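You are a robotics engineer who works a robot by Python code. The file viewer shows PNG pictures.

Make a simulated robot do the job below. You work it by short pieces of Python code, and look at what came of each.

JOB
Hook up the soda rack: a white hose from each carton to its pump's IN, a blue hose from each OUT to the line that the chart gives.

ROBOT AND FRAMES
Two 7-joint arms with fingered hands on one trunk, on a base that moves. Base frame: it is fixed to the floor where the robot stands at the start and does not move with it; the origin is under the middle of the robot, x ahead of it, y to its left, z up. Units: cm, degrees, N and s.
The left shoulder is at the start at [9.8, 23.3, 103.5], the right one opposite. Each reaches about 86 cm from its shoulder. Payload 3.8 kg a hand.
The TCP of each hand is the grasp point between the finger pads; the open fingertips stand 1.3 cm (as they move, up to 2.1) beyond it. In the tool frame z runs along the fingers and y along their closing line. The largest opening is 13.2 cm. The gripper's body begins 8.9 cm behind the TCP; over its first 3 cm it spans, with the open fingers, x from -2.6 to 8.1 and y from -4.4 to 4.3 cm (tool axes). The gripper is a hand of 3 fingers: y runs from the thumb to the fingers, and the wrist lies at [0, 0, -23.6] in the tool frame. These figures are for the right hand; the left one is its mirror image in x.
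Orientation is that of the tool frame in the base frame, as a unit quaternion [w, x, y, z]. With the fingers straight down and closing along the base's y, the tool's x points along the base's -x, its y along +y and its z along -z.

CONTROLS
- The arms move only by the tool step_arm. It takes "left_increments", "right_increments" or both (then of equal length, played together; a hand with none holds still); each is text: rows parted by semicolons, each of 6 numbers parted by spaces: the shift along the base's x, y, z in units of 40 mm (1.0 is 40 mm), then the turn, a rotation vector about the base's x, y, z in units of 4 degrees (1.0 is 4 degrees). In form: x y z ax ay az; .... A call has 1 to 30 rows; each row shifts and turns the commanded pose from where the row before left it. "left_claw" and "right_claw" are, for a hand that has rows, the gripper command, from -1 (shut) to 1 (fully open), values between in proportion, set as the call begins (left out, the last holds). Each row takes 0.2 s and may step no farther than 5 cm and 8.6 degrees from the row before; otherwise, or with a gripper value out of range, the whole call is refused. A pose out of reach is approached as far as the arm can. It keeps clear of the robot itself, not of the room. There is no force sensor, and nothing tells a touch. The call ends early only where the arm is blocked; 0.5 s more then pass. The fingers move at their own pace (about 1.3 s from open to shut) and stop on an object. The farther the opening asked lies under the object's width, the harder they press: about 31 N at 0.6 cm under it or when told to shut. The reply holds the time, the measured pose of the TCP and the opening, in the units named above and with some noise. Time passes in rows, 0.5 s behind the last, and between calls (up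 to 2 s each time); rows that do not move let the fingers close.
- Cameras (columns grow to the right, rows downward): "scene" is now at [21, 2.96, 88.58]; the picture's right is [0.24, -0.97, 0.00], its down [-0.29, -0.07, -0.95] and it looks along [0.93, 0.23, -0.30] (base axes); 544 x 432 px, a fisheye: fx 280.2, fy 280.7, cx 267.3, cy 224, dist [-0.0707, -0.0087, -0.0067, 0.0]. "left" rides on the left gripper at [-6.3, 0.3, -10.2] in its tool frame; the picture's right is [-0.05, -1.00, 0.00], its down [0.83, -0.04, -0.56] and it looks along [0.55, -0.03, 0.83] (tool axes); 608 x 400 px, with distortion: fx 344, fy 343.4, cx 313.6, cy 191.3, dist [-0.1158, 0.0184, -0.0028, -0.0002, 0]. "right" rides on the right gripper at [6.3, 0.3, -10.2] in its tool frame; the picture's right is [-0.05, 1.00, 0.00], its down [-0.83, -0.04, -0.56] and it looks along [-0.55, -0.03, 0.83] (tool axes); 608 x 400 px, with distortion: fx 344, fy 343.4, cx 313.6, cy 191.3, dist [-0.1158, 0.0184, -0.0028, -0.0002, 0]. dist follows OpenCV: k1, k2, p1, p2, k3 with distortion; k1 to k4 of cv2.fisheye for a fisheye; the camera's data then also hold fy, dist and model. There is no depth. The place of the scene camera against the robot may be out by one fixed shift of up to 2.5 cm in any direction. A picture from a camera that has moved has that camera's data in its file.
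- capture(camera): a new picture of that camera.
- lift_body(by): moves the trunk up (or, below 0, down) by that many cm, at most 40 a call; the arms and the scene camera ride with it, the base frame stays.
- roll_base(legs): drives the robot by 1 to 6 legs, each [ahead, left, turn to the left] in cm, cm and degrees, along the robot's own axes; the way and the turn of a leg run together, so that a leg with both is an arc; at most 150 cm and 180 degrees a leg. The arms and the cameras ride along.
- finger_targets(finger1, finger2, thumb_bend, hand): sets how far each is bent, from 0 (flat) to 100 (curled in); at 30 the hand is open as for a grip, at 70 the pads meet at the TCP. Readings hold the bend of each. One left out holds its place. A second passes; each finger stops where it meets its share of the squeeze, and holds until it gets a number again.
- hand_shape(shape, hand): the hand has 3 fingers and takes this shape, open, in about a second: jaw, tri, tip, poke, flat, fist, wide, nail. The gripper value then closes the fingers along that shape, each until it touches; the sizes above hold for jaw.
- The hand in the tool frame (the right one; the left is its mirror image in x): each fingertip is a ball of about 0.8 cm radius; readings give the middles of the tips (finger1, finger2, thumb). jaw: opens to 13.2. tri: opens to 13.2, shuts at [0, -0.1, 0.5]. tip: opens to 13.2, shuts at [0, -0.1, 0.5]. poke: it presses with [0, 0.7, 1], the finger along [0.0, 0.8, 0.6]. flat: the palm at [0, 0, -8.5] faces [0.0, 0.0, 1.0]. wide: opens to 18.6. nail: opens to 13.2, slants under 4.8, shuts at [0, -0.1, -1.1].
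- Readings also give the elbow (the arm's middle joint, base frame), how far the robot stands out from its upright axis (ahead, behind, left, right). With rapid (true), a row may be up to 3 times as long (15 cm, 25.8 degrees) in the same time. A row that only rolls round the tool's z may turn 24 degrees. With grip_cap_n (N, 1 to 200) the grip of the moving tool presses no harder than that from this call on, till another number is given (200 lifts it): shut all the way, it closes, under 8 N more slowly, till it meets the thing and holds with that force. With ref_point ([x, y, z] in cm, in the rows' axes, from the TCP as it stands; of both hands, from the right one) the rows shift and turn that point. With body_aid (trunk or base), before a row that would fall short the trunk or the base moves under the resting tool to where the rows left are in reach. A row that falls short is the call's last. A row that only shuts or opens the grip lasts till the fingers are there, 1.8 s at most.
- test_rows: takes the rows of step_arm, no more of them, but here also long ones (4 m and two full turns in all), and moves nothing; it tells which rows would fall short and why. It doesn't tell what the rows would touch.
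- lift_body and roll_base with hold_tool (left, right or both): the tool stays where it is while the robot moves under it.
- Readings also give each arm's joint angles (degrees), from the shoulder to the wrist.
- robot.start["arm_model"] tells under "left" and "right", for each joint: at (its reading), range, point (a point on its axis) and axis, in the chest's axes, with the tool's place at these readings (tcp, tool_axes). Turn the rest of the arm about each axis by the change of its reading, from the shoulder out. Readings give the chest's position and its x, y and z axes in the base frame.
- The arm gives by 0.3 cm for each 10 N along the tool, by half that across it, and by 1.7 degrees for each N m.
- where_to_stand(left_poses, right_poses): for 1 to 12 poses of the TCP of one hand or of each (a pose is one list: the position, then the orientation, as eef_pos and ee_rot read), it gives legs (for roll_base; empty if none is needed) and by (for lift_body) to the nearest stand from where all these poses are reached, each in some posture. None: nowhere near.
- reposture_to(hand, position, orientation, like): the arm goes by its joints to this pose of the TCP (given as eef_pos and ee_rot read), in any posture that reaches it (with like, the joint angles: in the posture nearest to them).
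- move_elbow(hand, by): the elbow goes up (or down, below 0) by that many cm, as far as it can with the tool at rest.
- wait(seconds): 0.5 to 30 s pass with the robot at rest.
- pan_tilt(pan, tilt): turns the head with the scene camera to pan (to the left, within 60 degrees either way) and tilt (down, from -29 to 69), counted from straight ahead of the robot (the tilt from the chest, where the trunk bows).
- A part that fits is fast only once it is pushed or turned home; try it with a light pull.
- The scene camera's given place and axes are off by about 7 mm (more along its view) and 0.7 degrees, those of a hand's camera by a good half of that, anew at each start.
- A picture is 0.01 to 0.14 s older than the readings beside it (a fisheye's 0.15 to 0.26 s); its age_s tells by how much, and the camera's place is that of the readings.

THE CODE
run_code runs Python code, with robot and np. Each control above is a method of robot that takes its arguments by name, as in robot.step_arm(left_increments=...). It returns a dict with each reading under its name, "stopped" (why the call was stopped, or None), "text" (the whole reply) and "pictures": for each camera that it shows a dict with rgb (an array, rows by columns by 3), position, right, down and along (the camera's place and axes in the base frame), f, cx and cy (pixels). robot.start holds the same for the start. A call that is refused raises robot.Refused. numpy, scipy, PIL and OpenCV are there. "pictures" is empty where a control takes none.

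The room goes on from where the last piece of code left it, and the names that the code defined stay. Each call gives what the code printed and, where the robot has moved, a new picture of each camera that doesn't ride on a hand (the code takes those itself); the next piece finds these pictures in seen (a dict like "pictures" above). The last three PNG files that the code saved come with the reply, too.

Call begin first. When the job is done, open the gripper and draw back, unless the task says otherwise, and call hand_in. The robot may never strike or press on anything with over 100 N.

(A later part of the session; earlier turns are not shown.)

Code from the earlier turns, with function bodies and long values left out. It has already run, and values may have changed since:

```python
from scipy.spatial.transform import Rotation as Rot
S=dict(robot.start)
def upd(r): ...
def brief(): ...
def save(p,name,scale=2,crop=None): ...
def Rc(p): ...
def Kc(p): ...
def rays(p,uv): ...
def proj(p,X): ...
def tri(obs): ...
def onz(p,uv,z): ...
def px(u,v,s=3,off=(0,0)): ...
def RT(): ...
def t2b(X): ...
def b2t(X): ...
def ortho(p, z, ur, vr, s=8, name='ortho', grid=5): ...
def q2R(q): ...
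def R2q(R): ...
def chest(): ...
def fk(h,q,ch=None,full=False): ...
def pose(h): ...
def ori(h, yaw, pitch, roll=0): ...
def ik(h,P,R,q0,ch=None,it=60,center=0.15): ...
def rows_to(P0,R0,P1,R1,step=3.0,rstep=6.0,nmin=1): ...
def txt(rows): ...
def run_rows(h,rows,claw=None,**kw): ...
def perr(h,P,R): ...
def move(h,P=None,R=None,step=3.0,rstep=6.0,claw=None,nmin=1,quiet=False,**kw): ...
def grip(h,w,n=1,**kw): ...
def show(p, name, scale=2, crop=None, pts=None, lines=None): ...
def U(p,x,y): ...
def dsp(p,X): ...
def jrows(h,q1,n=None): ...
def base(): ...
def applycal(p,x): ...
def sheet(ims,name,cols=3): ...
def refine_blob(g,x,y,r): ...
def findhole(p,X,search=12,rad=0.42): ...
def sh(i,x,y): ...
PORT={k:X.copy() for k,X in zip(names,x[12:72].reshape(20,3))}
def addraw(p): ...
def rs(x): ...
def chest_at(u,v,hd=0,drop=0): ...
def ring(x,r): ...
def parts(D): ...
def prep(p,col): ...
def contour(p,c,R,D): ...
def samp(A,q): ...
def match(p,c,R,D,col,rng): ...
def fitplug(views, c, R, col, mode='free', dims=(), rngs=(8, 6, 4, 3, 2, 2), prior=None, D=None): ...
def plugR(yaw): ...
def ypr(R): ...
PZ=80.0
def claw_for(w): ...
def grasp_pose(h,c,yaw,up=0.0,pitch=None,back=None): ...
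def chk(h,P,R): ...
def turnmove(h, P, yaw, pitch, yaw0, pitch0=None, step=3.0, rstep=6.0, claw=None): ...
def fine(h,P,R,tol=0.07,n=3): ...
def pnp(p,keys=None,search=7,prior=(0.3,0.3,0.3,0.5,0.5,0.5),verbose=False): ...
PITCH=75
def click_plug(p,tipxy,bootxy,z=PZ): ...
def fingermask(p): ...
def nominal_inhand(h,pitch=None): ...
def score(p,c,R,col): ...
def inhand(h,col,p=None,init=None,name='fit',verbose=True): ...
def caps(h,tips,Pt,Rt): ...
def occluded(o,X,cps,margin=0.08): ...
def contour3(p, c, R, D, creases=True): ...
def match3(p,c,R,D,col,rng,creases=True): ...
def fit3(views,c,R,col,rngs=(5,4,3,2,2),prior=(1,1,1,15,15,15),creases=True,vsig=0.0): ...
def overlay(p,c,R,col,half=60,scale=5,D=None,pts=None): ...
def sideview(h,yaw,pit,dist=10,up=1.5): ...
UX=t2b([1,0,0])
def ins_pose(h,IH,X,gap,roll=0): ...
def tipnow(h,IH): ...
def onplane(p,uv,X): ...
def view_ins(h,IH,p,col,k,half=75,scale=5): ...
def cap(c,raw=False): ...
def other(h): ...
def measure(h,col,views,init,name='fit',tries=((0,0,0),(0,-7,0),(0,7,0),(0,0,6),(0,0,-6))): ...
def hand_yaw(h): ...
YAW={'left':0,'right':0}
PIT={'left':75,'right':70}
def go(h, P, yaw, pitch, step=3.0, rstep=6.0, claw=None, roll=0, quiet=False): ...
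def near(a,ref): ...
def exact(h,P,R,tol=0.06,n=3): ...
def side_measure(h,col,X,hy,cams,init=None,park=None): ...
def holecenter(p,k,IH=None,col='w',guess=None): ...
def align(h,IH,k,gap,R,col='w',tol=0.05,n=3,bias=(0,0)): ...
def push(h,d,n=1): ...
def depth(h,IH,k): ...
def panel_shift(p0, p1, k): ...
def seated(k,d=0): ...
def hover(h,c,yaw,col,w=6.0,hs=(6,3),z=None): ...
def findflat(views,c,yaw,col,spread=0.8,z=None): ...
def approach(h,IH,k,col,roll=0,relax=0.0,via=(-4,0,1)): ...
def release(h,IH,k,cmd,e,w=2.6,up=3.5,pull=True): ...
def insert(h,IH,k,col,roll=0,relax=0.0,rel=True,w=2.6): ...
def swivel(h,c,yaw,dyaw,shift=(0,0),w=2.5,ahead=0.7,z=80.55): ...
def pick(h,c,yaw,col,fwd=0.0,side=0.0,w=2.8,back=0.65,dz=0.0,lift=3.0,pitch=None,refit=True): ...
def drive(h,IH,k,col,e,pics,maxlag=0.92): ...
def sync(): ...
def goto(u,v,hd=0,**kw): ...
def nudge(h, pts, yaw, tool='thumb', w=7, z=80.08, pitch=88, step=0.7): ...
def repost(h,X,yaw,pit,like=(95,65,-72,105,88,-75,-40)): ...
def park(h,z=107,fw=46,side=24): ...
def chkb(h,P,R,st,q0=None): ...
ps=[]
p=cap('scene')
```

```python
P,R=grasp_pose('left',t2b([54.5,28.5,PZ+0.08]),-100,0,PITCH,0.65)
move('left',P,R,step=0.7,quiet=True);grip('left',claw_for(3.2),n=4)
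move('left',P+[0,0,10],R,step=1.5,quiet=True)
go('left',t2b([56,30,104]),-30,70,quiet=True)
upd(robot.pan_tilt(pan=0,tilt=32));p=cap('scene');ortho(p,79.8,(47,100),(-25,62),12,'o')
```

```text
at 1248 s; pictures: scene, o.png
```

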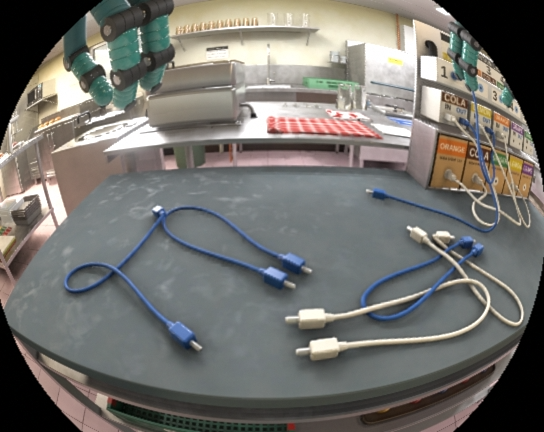

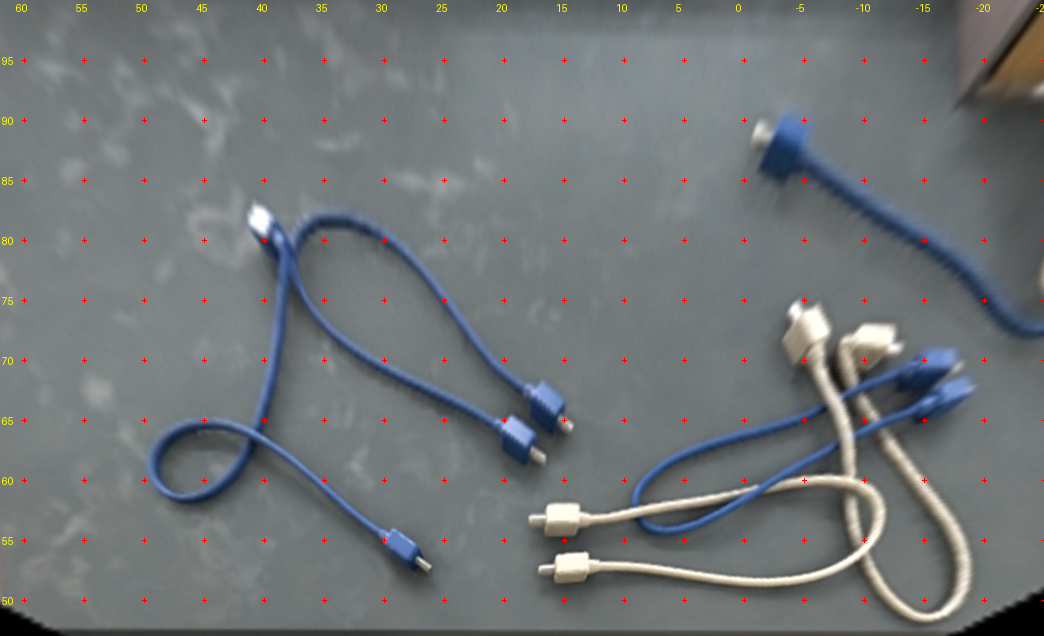

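```python
park('left');goto(8,20,0)
c=t2b([53,13.8,PZ]);yaw=92
for up in (6,3,0): print(chk('right',*grasp_pose('right',c,yaw,up)))
go('right',t2b([54,10,96]),50,PITCH,quiet=True)
c,Rp,yaw=hover('right',c,yaw,'w');print(b2t(c),yaw)
p=cap('right');show(p,'l',2)
```

```text
base [ 8.39 19.65 -0.3 ] None
(array([  82.,   48.,  -80.,   98.,   91.,  -64., -117.]), 0.0, 46)
(array([  80.,   46.,  -82.,   96.,   88.,  -62., -117.]), 0.0, 48)
(array([  78.,   45.,  -84.,   94.,   86.,  -59., -118.]), 0.0, 50)
  view [53.4  14.51 80.  ] [95.2  -0.16  5.45] sc 0.83
  view [53.31 14.36 80.  ] [95.09 -0.06  3.09] sc 0.86
q [79.3, 46.9, -81.8, 96.7, 88.0, -61.5, -117.7]
[53.36 14.43 80.  ] 95.14593437333156
at 1257 s; pictures: scene, fit.png, l.png
```

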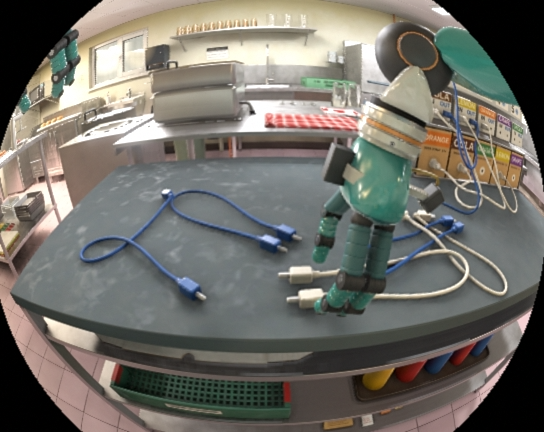

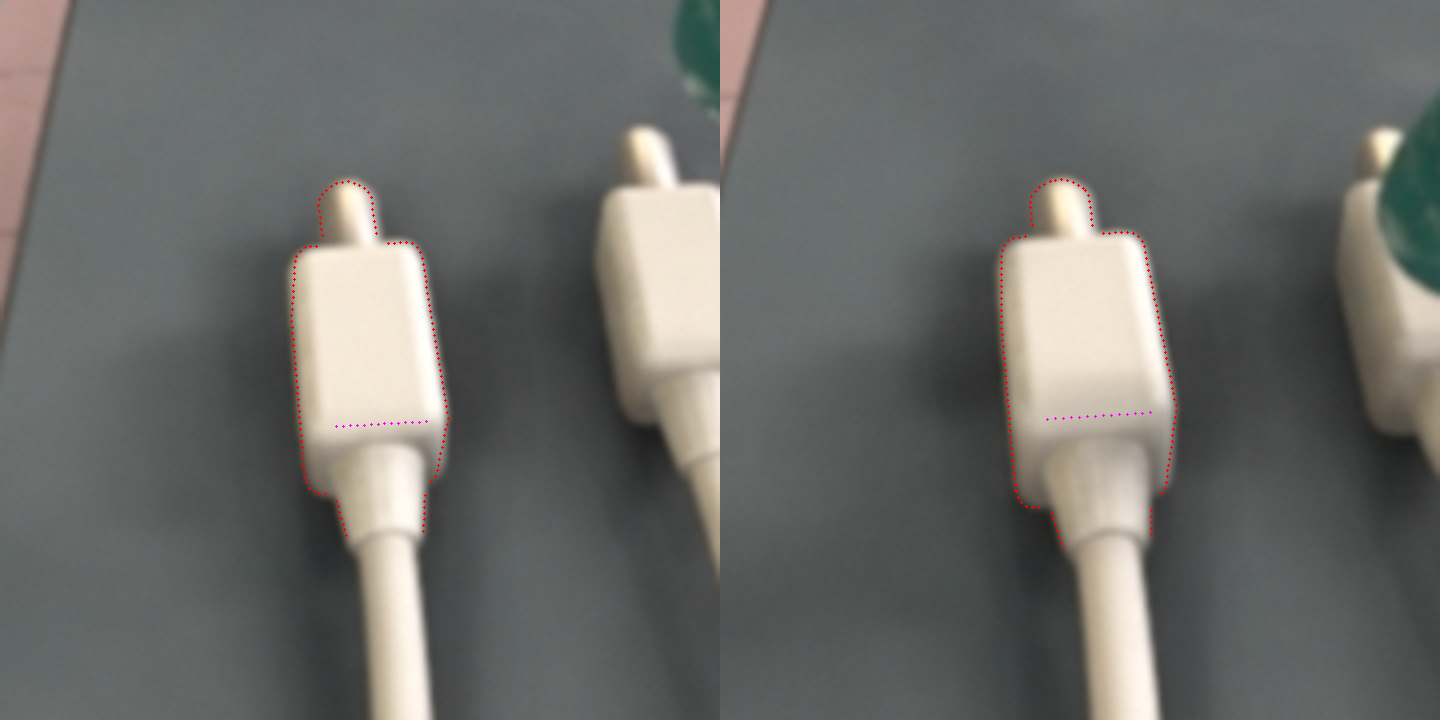

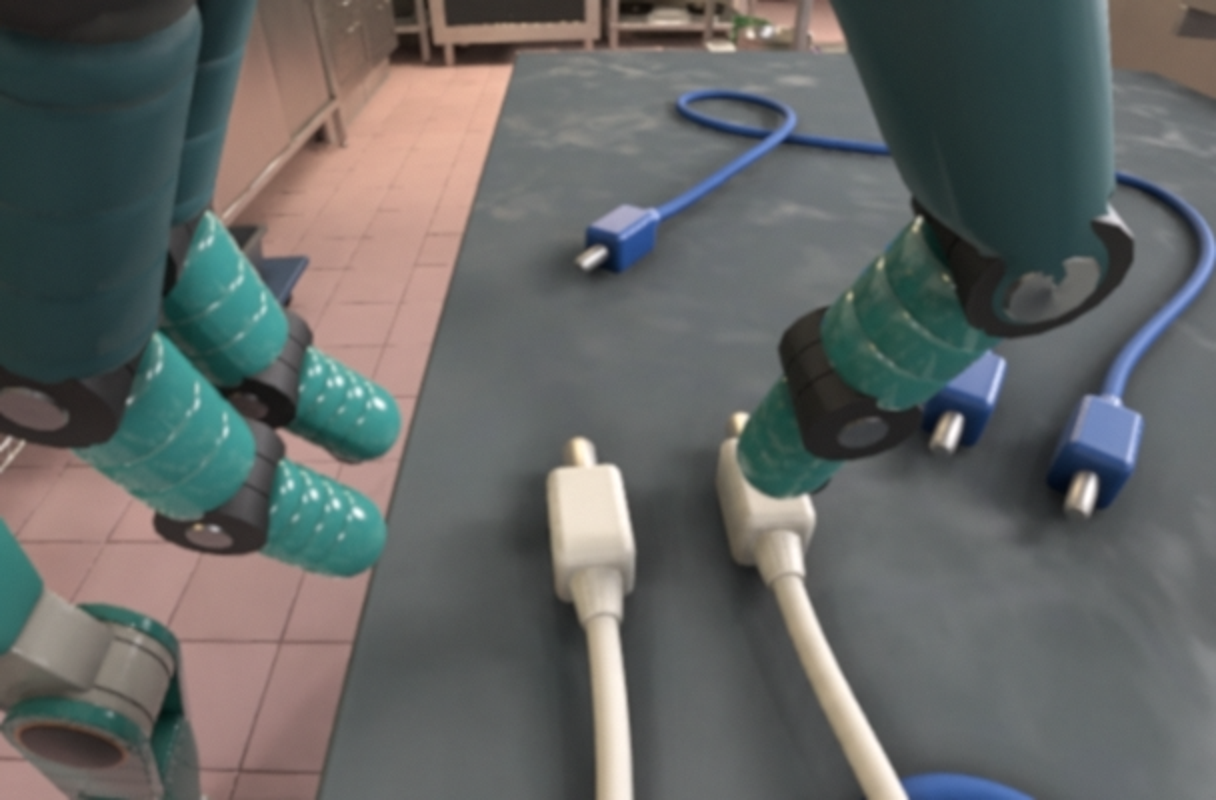

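```python
c2,y2=click_plug(p,(738,412),(787,580))
cA=b2t(c);d=np.array([np.cos(np.radians(yaw-90)),np.sin(np.radians(yaw-90))]);f=np.array([np.cos(np.radians(yaw)),np.sin(np.radians(yaw))])
sep=(b2t(c2)-cA)[:2]@d;print('sep',sep,(b2t(c2)-cA)[:2]@f)
a=cA[:2]+1.9*d-0.1*f
nudge('right',[a,a+2.2*d],yaw,w=10)
c,Rp,yaw=hover('right',c,yaw,'w');print(b2t(c),yaw)
```

```text
click [57.39 15.53 80.  ] 90.5 len 5.41
sep 4.111974912070533 0.735043549043577
  view [53.33 14.32 80.  ] [93.89 -0.   -6.07] sc 0.79
  view [53.33 14.12 80.  ] [94.47  0.17 -0.77] sc 0.76
q [80.1, 45.0, -81.8, 93.9, 89.8, -62.5, -122.2]
[53.33 14.22 80.  ] 94.17668408323996
at 1266 s; pictures: scene, nudge.png, fit.png
```

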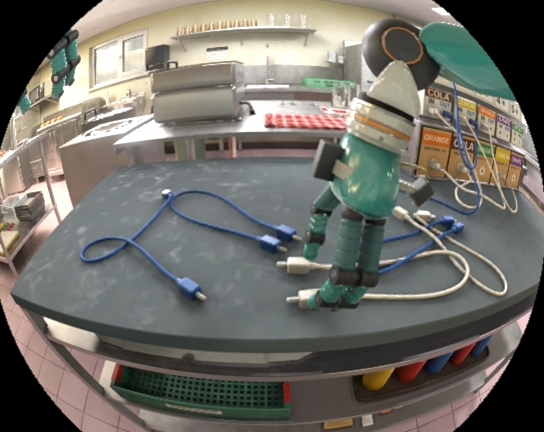

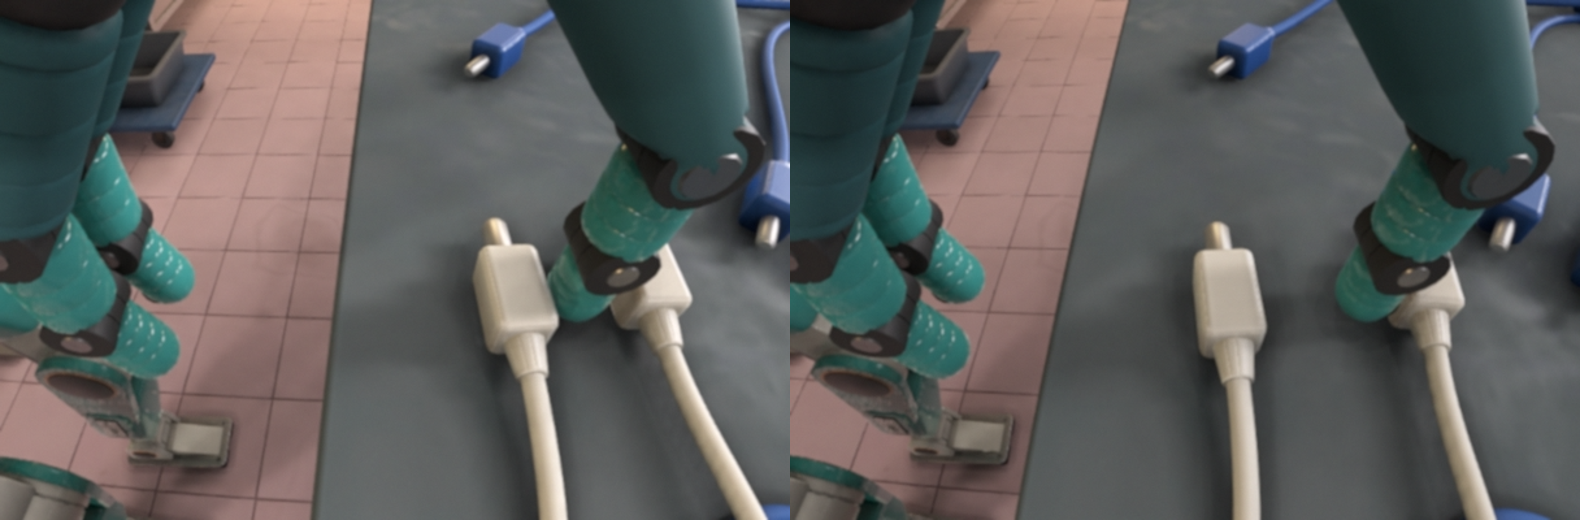

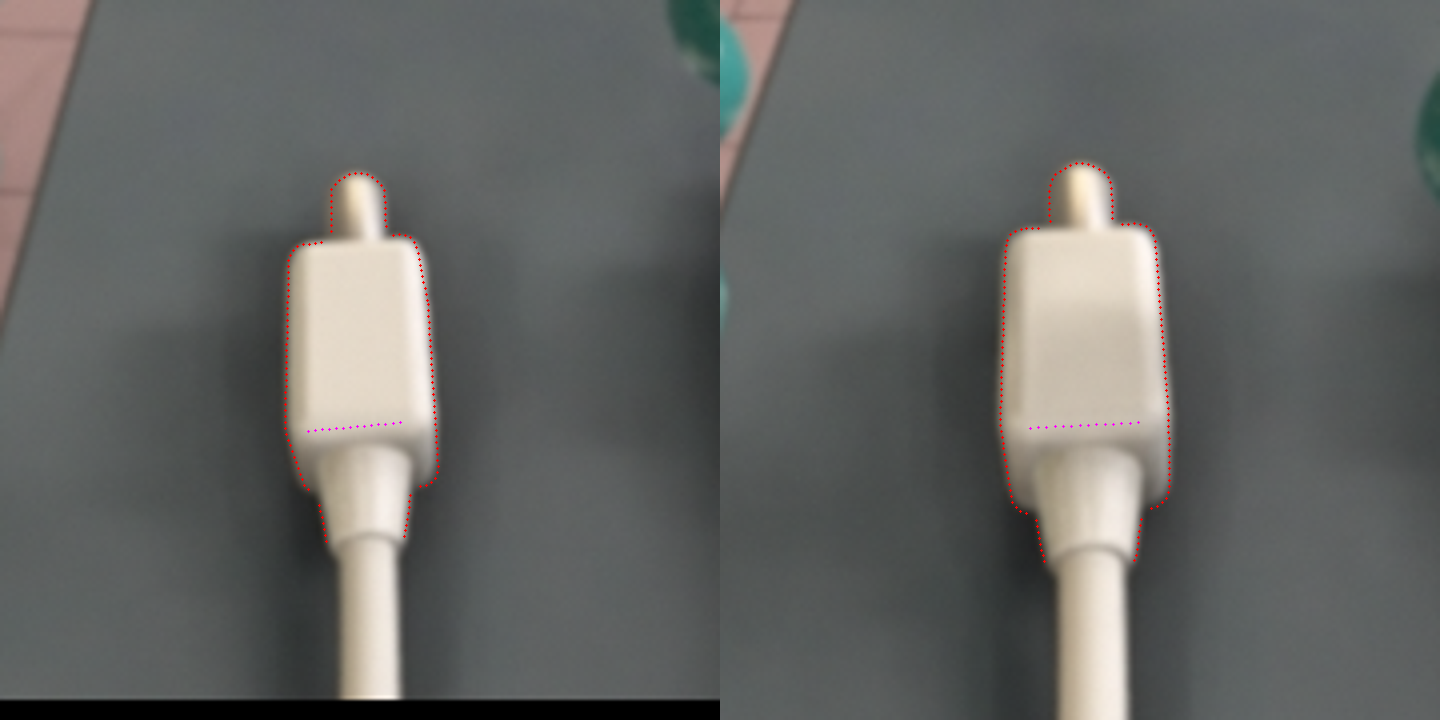

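```python
vs=pick('right',c,yaw,'w')
assert 1.0<S['right_gripper_width']<1.45
upd(robot.pan_tilt(pan=-25,tilt=30))
ps=[]
for X,y,pt in [((55,8,94),80,68),((58,-2,106),55,55),((60,-10,114),30,45),((62,-14,119),15,42)]:
    go('right',t2b(X),y,pt,step=1.0,quiet=True);upd(robot.wait(seconds=0.5));ps.append(cap('scene'))
sheet([show(q,None,1.8,(0,60,544,432)) for q in ps],'s',2)
```

```text
view [53.29 14.2  80.12] [94.29  0.6  -0.63] sc 0.81
  correction (fwd,left,up) [ 0.07 -0.06 -0.06] yaw 0.1
closed [[1.3, 1.08, 0.35], [-1.24, 1.27, 0.47], [-0.03, -1.42, 0.39]] 1.18
at 1286 s; pictures: scene, pick.png, s.png
```

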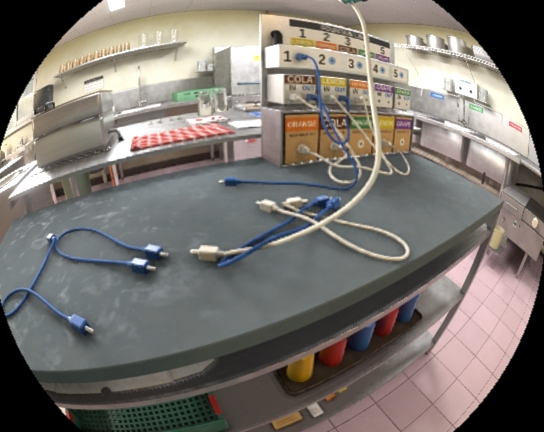

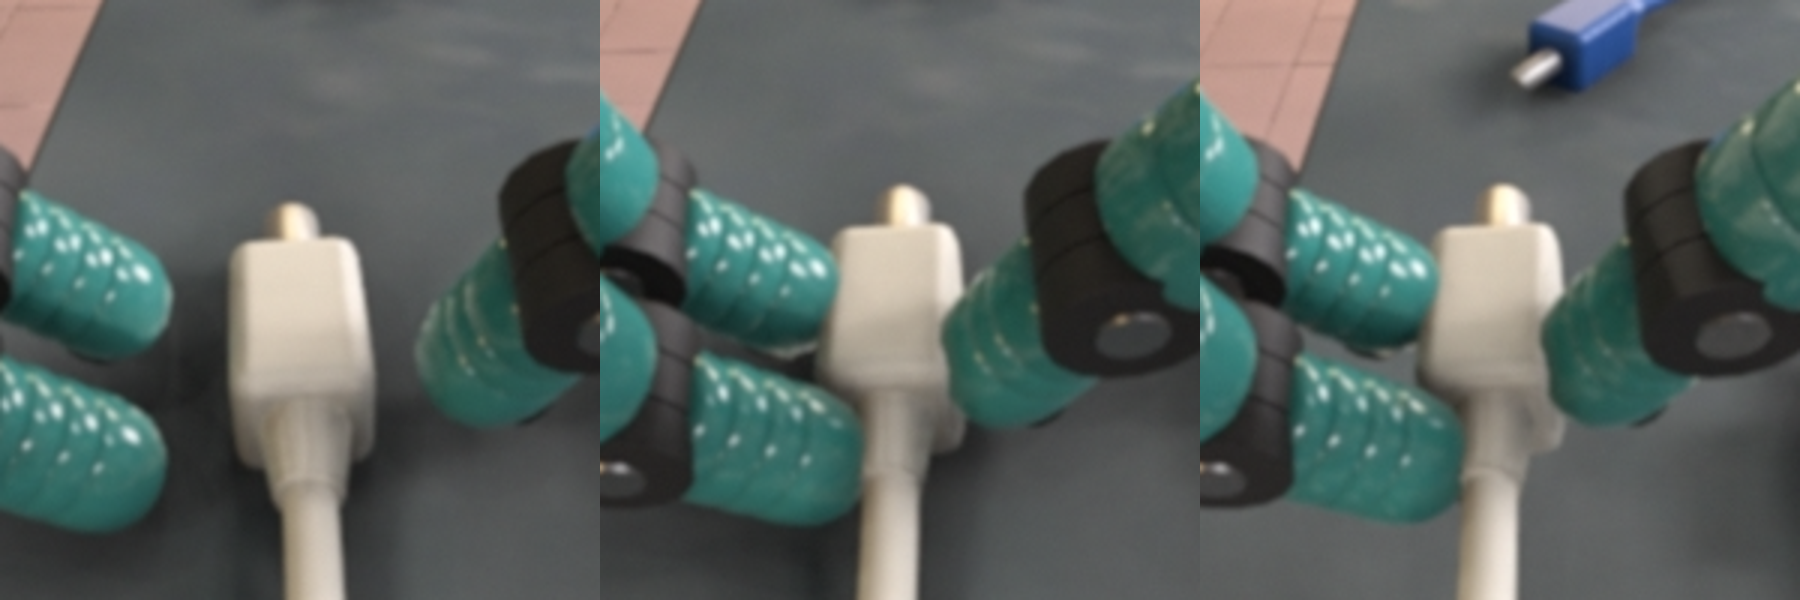

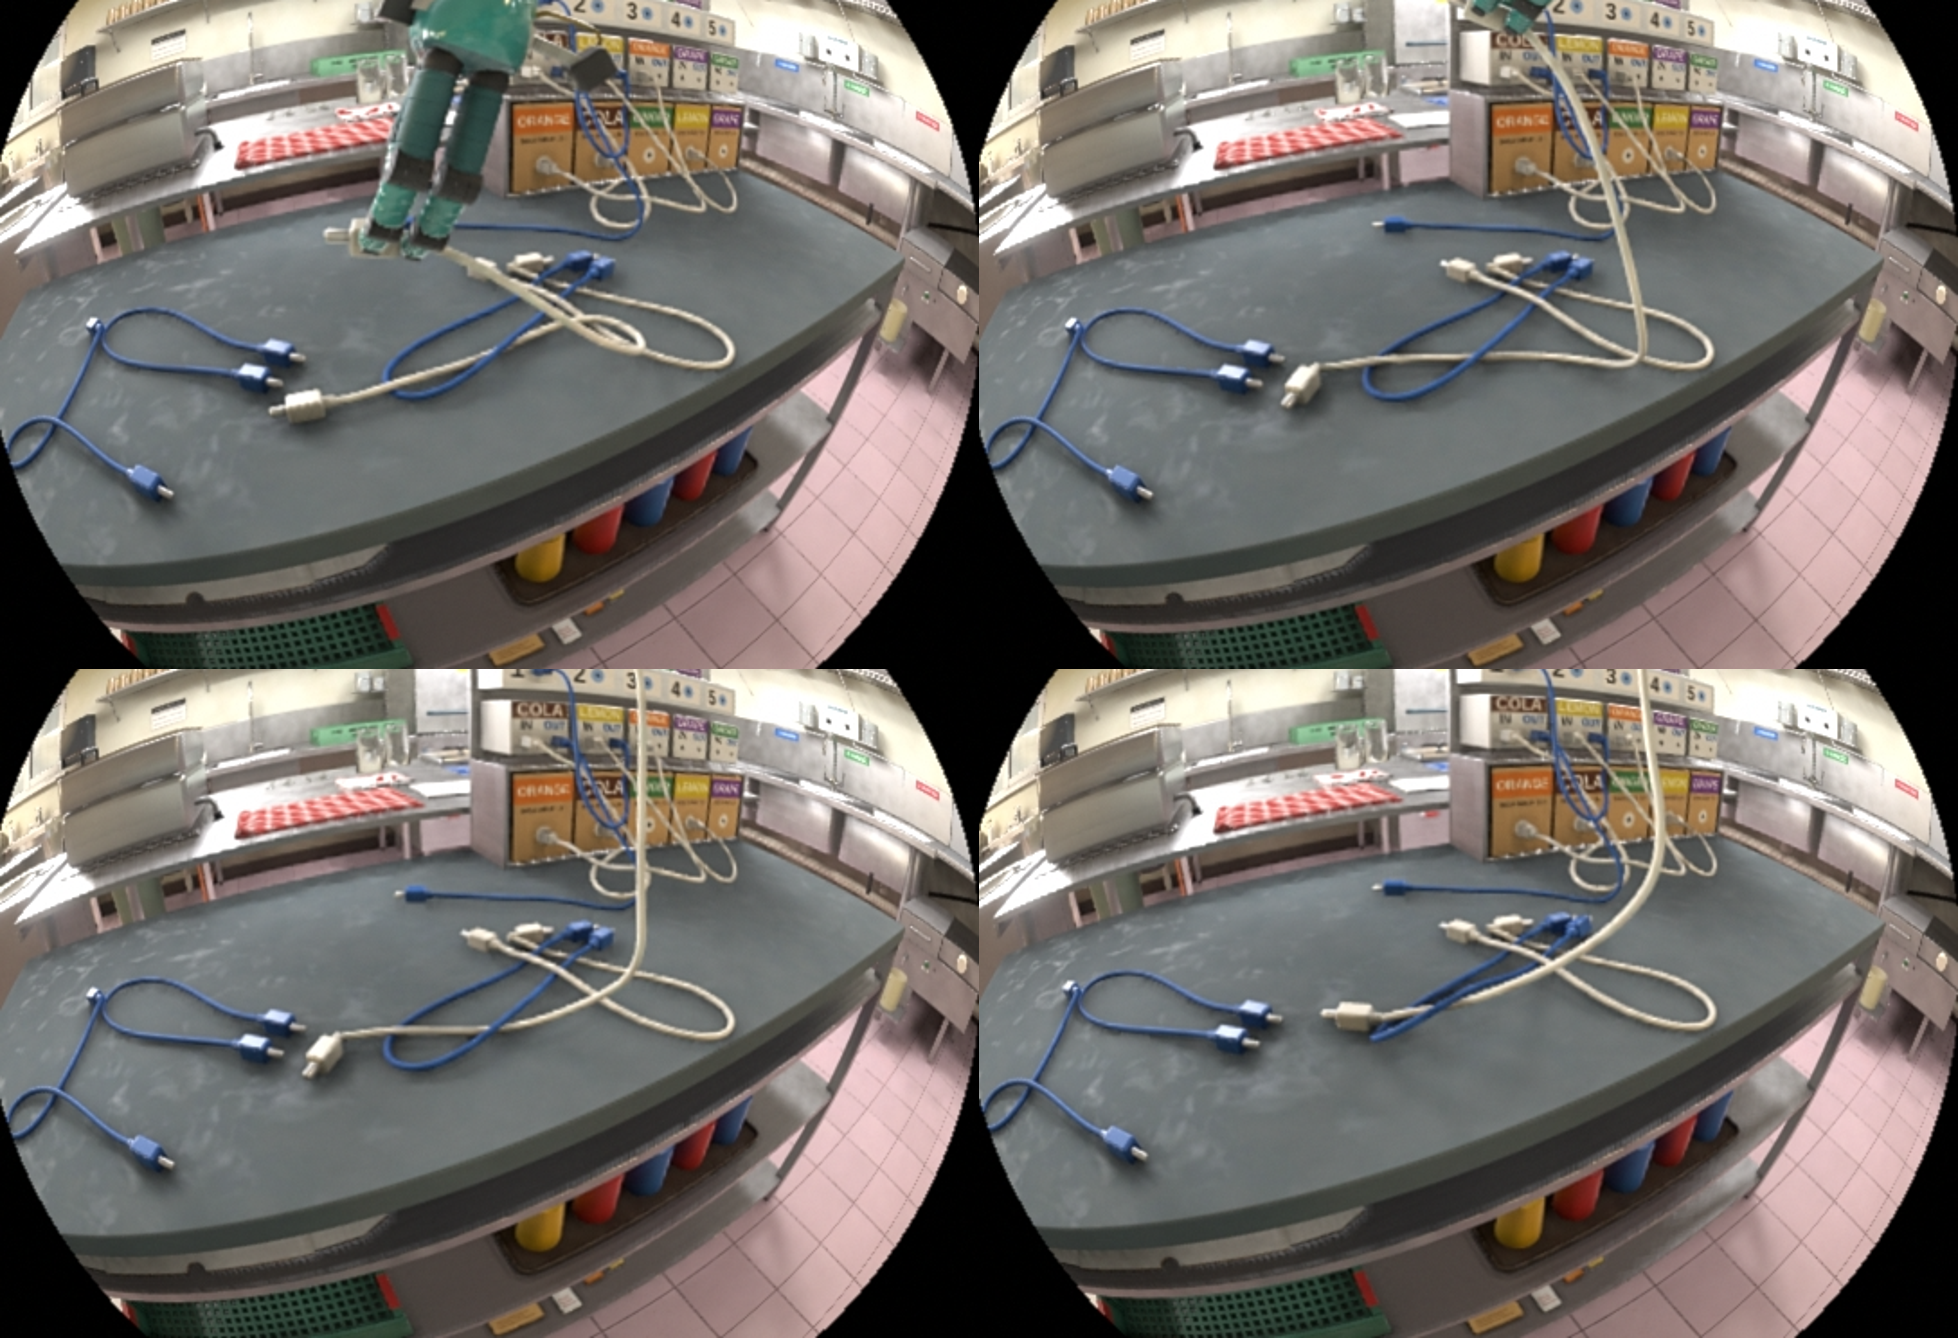

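```python
ps=[]
for X,y,pt in [((61,-14,123),15,40),((60,-14,127),12,38),((59,-14,131),10,36),((59,-14,135),10,34)]:
    go('right',t2b(X),y,pt,step=0.6,quiet=True);upd(robot.wait(seconds=0.5));ps.append(cap('scene'))
sheet([show(q,None,3,(130,130,440,330)) for q in ps],'s',2)
```

```text
at 1296 s; pictures: scene, s.png
```

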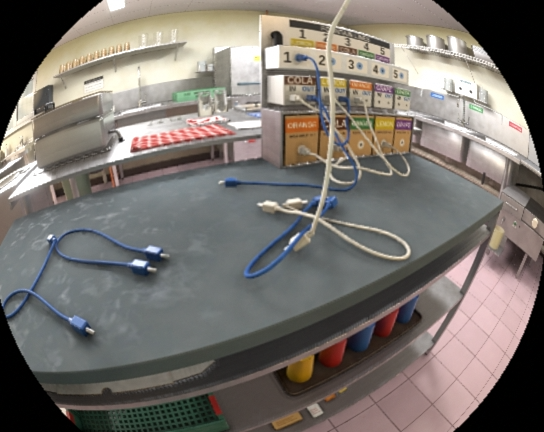

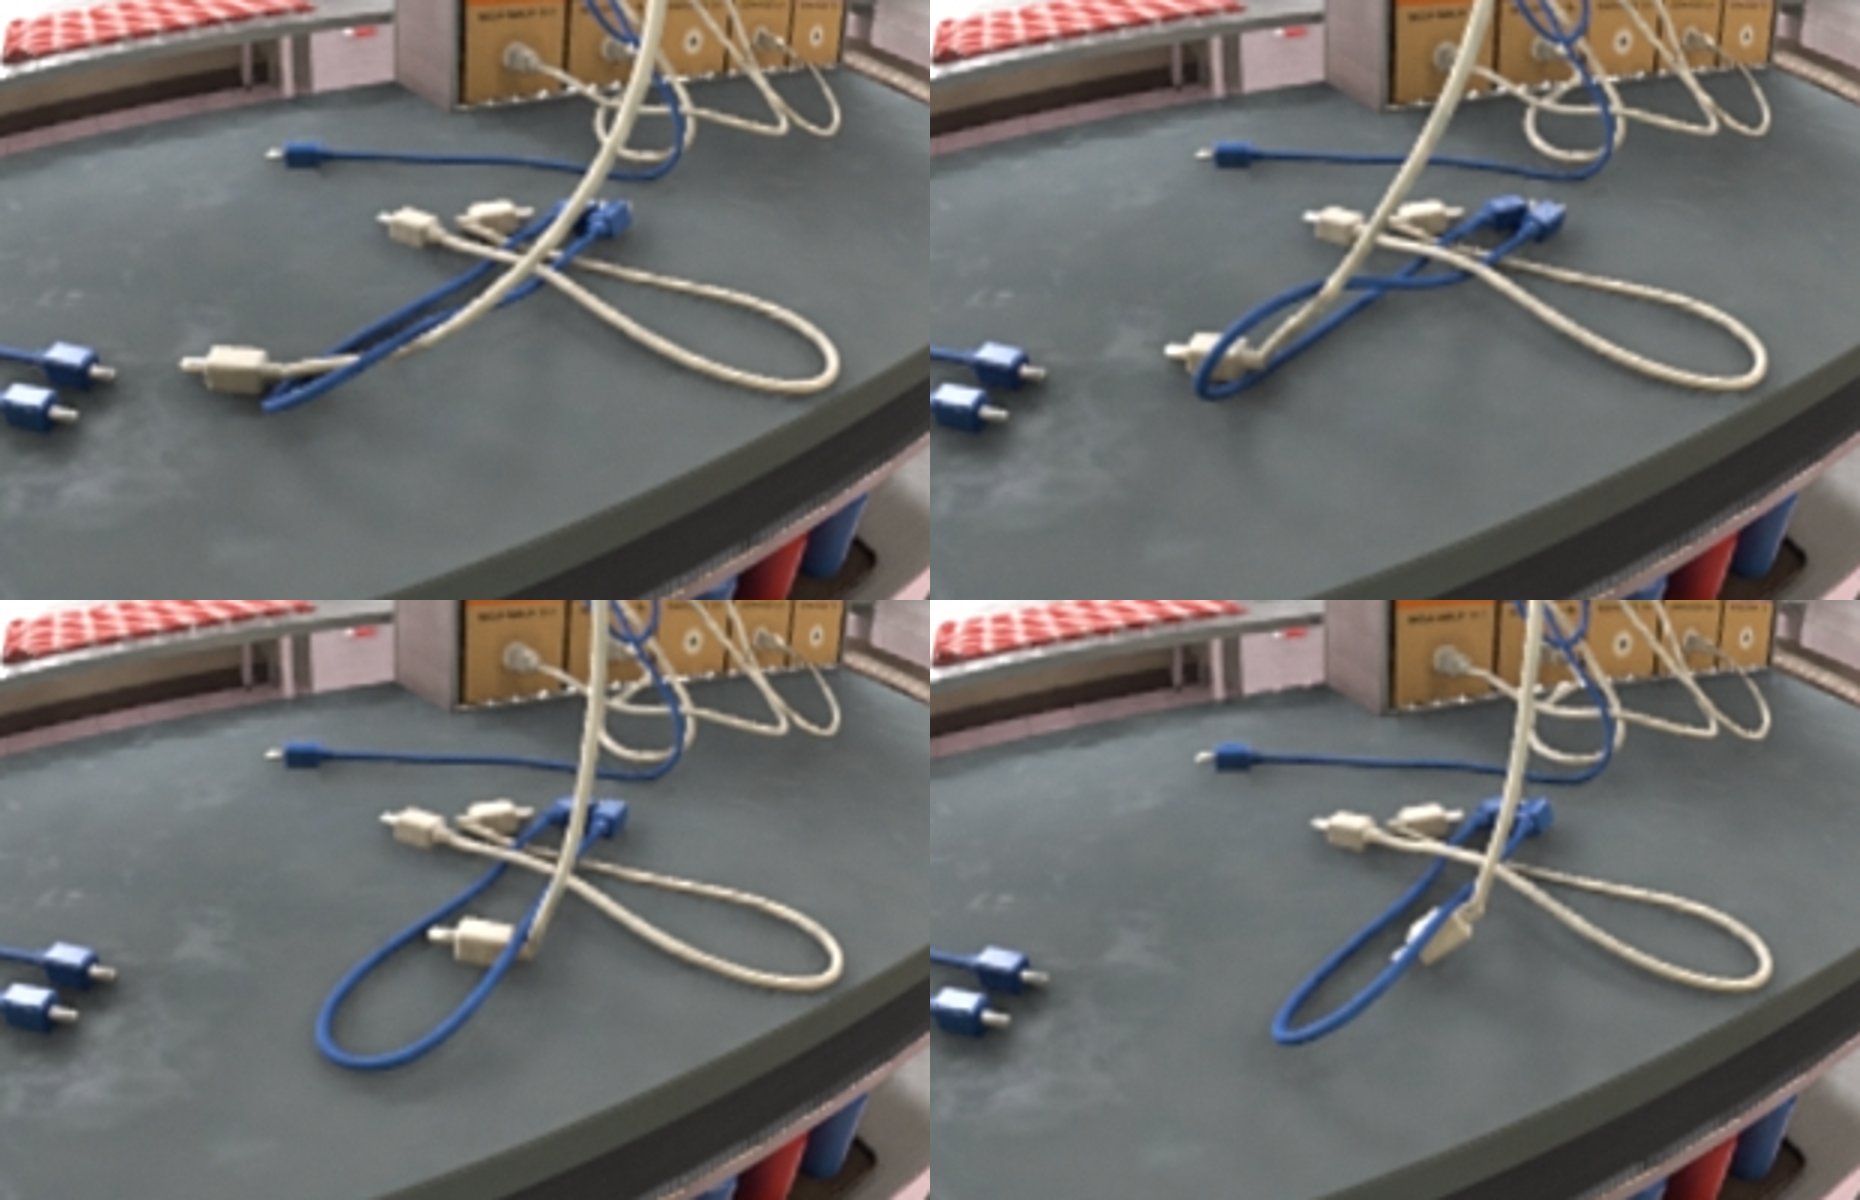

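```python
ps=[]
for X,y,pt in [((60,-14,138),10,33),((62,-14,141),10,33)]:
    go('right',t2b(X),y,pt,step=0.6,quiet=True);upd(robot.wait(seconds=1));ps.append(cap('scene'))
sheet([show(q,None,3,(130,100,440,330)) for q in ps],'s',2)
```

```text
at 1303 s; pictures: scene, s.png
```

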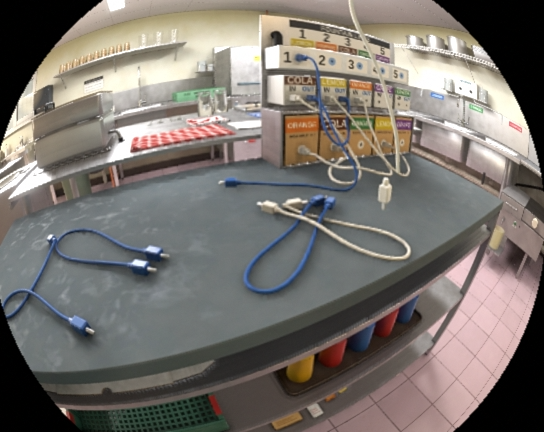

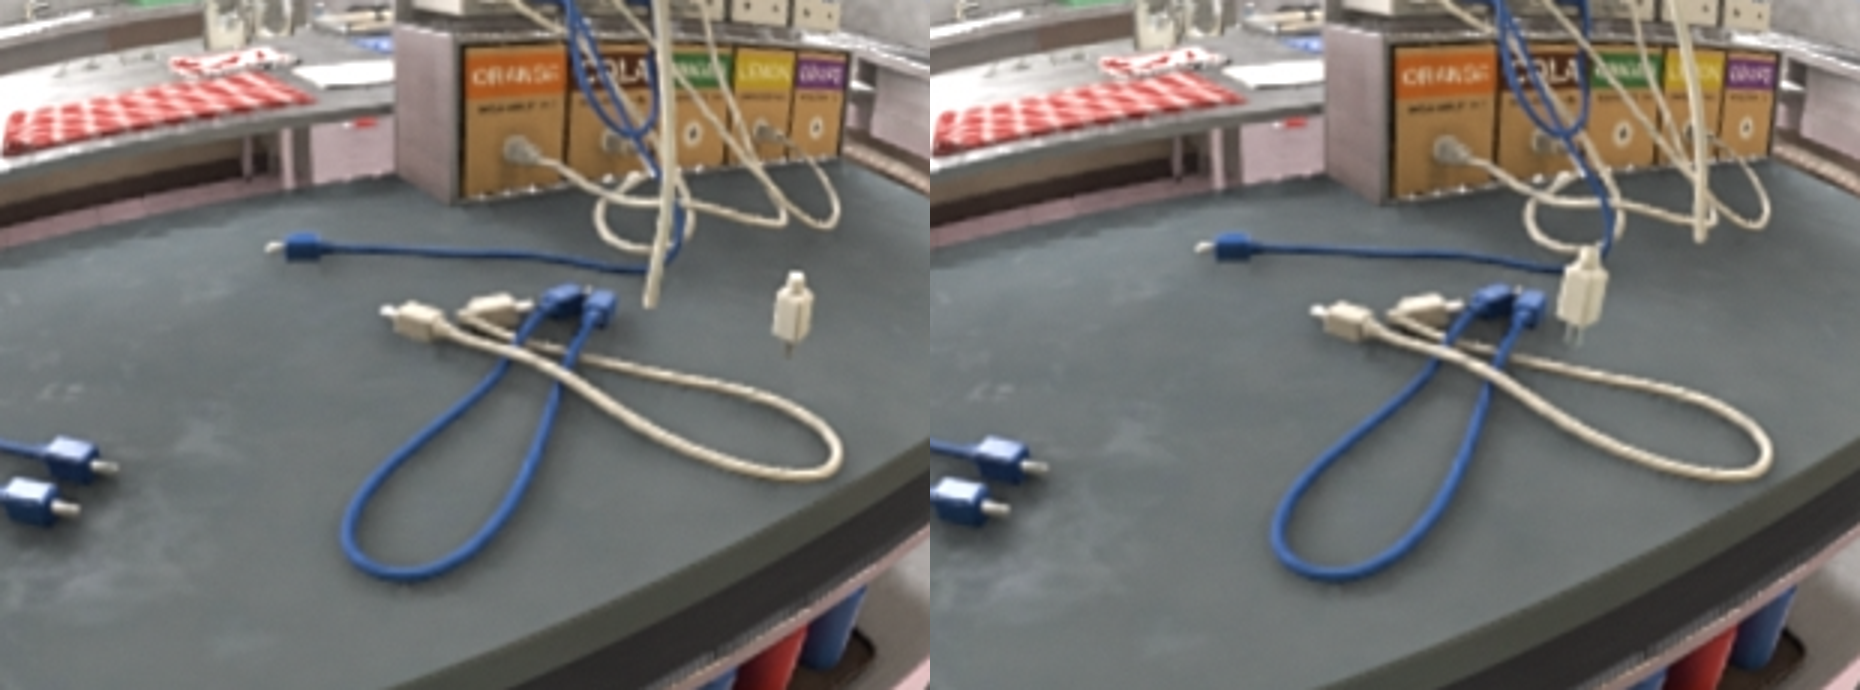

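```python
upd(robot.wait(seconds=3))
goto(9,-15,0);print(b2t(pose('right')[0]))
go('right',t2b([60,-33,140]),10,33,step=1.0,quiet=True);upd(robot.wait(seconds=5))
upd(robot.pan_tilt(pan=-25,tilt=25));p=cap('scene');show(p,'s',1.6)
```

```text
base [  8.42 -14.97  -0.5 ] None
[ 62.54 -48.57 141.05]
at 1323 s; pictures: scene, s.png
```

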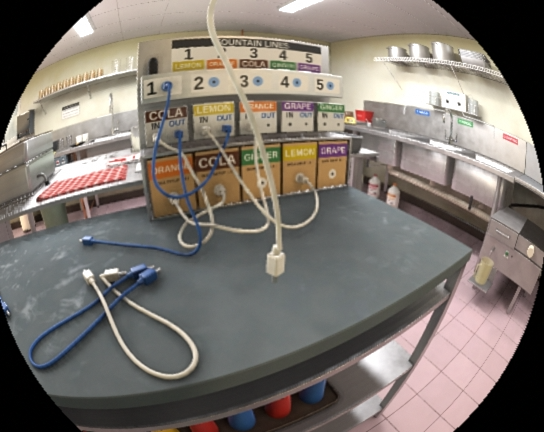

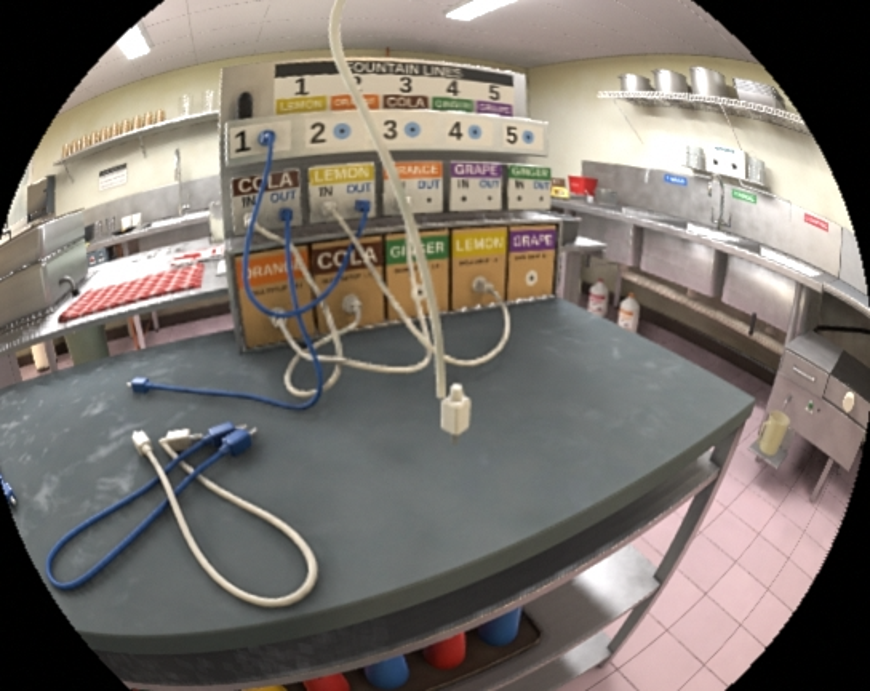

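```python
go('right',t2b([64,-31,135]),10,33,step=0.8,quiet=True)
go('right',t2b([64,-42,127]),10,35,step=0.8,quiet=True);p1=cap('scene')
go('right',t2b([68,-50,116]),15,45,step=1.0,quiet=True);p2=cap('scene')
goto(14,-32,10,hold_tool='right')
go('right',t2b([75,-52,105]),25,62,step=1.2)
p=cap('scene'); sheet([show(q,None,1.2) for q in (p1,p2,p)],'s',3)
```

```text
base [ 14.32 -31.54  10.2 ] None
right at [ 74.97 -51.82 105.04] err [-0.03  0.18  0.04] q [82.0, 80.1, -61.5, 101.0, 85.9, -69.0, -62.5]
at 1344 s; pictures: scene, s.png
```

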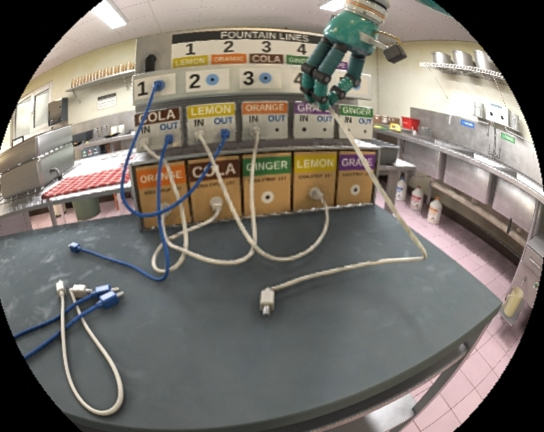

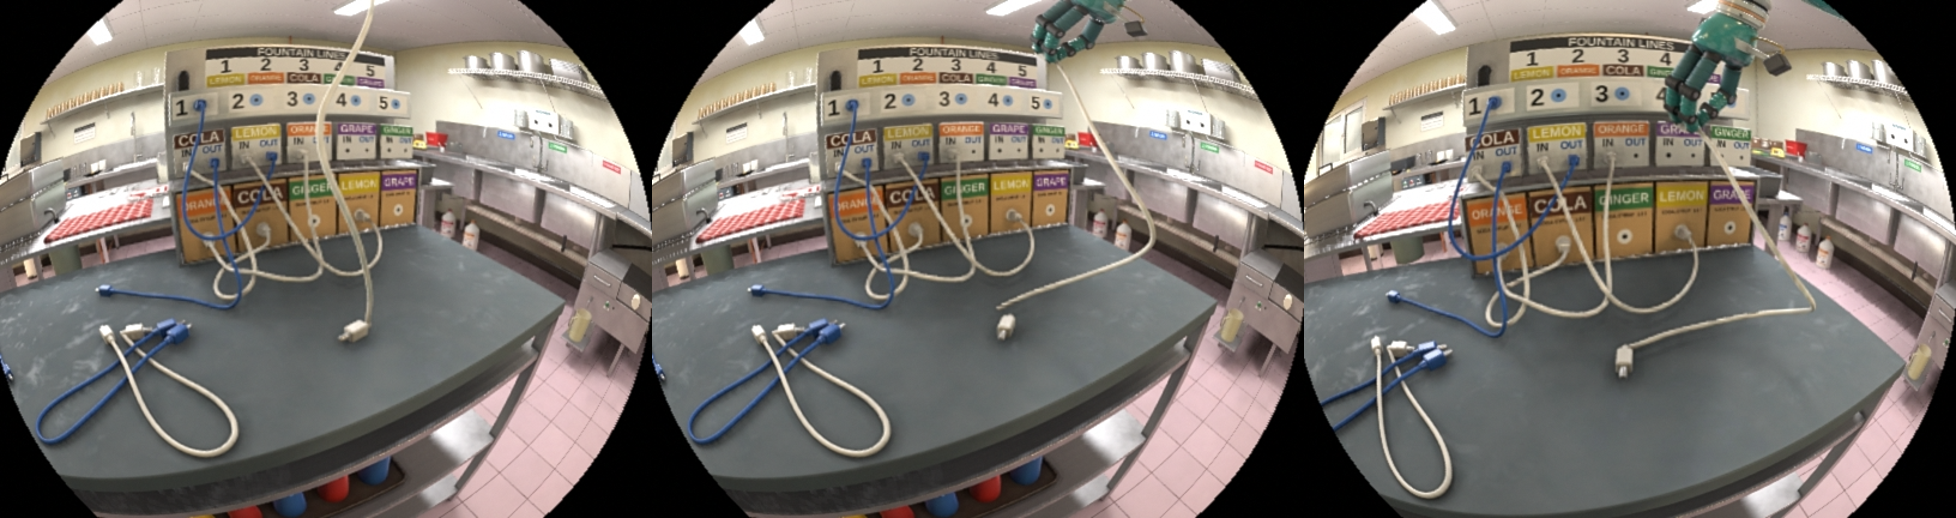

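```python
goto(19.3,-42,22,hold_tool='right');assert abs(base()[2]-22)<2
IH,views=side_measure('right','w',(77,-50,102),30,[(-64,50,10,2),(-72,62,9,3)])
park('left')
for roll in (25,-25):
    P,R=ins_pose('right',IH,PORT['C3'],1.3,roll);print(roll,b2t(P),'wrist',b2t(P-23.6*R[:,2]),chk('right',P,R),chk('right',P+3.3*UX,R))
```

```text
base [ 19.33 -41.9   22.  ] None
  sc 0.77 c [-0.85  0.02  1.08] tip [-3.61 -0.23  1.41] ypr [-5.24 -8.29 -6.79] off 0.05
  sc 0.77 c [-0.85  0.02  1.08] tip [-3.61 -0.23  1.41] ypr [-5.25 -8.28 -6.85] off 0.05
  sc 0.77 c [-0.85  0.02  1.08] tip [-3.61 -0.24  1.4 ] ypr [-5.3  -8.32 -6.96] off 0.05
25 [ 88.25 -48.48  84.7 ] wrist [ 85.52 -58.75 105.77] (array([ 65.,  58., -59.,  61., 100., -60., -63.]), 0.0, 55) (array([ 69.,  51., -57.,  45., 101., -64., -72.]), 0.0, 43)
-25 [ 88.25 -47.65  84.8 ] wrist [ 85.52 -38.11 106.21] (array([ 85.,  29., -82.,  31.,  72., -87., -52.]), 0.0, 28) (array([ 87.,  16., -81.,   2.,  72., -82., -68.]), 2.2, 0)
at 1362 s; pictures: scene, fit.png
```

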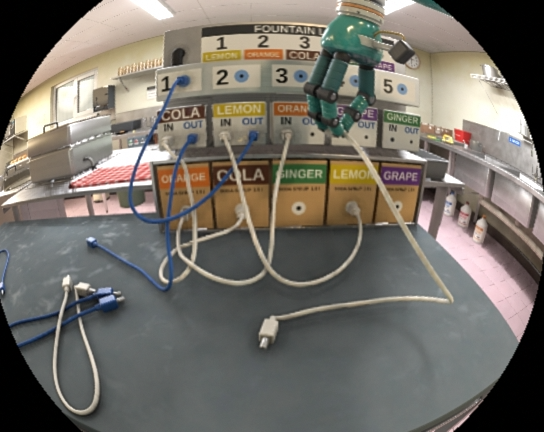

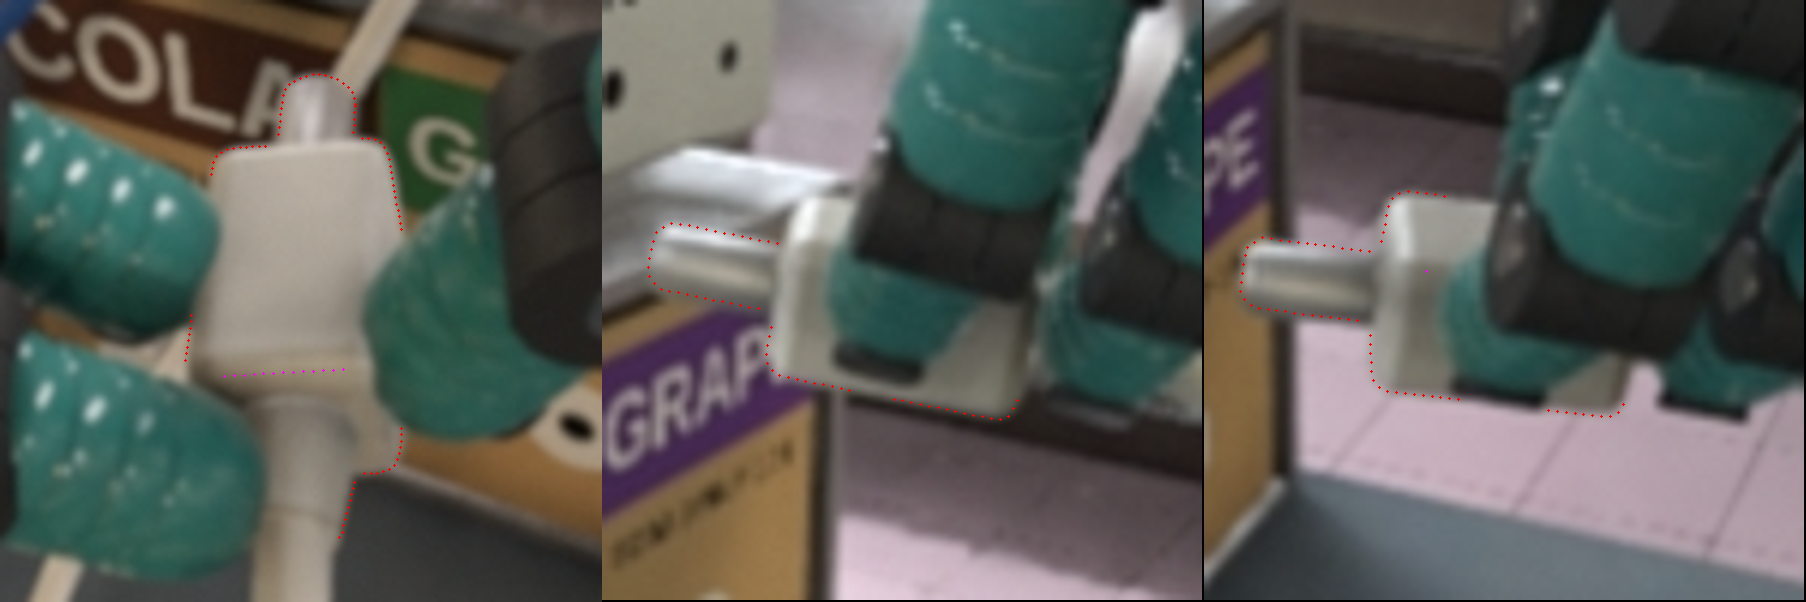

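```python
def approach(h,IH,k,col,roll=0,relax=0.0,via=(-4,0,1)):
    P,R=ins_pose(h,IH,PORT[k],1.3,roll)
    if relax:
        ax=Rot.from_rotvec(UX*np.radians(roll)).as_matrix()@t2b([0,-1,0])
        R=Rot.from_rotvec(ax*np.radians(relax)).as_matrix()@R;P=PORT[k]-1.3*UX-R@(IH[0]+2.795*IH[1][:,0])
    q,e,m=chk(h,P+3.3*UX,R)
    if e>0.1: raise RuntimeError('reach %s %s'%(q,e))
    if not roll: go(h,P+t2b(via),0,PITCH,step=2,quiet=True)
    move(h,P+t2b(via),R,step=1.2,quiet=True);move(h,P,R,step=1.2,quiet=True);YAW[h]=0;PIT[h]=PITCH
    p1,e=align(h,IH,k,1.3,R,col,tol=0.1,n=1)
    push(h,[-e[0]-0.55,-e[1],-e[2]])
    p2,e=align(h,IH,k,0.55,R,col,tol=0.06,n=3)
    return R,e,[p1,p2]
goto(19.3,-38,22,hold_tool='right')
P,R=ins_pose('right',IH,PORT['C3'],1.3,25)
ax=Rot.from_rotvec(UX*np.radians(25)).as_matrix()@t2b([0,-1,0]);R=Rot.from_rotvec(ax*np.radians(5)).as_matrix()@R
print('wrist',b2t(P-23.6*R[:,2]),chk('right',P+3.3*UX,R))
move('right',t2b([77,-54,97]),R,step=1.2,quiet=True)
move('right',t2b([81,-51,89]),R,step=1.2,quiet=True)
move('right',t2b([84,-48.5,86]),R,step=1.0)
upd(robot.pan_tilt(pan=-25,tilt=20));p=cap('scene');show(p,'s',3.5,(150,60,440,330));show(cap('right'),'l',1.8)
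```

```text
base [ 19.24 -38.14  21.9 ] None
wrist [ 83.49 -58.61 105.48] (array([ 64.,  59., -57.,  56., 100., -57., -69.]), 0.0, 54)
right at [ 84.09 -48.47  85.97] err [ 0.09  0.03 -0.03] [0.01 0.16 0.19] q [63.2, 73.6, -67.0, 84.2, 99.5, -47.1, -52.3] w 1.04
at 1370 s; pictures: scene, s.png, l.png
```

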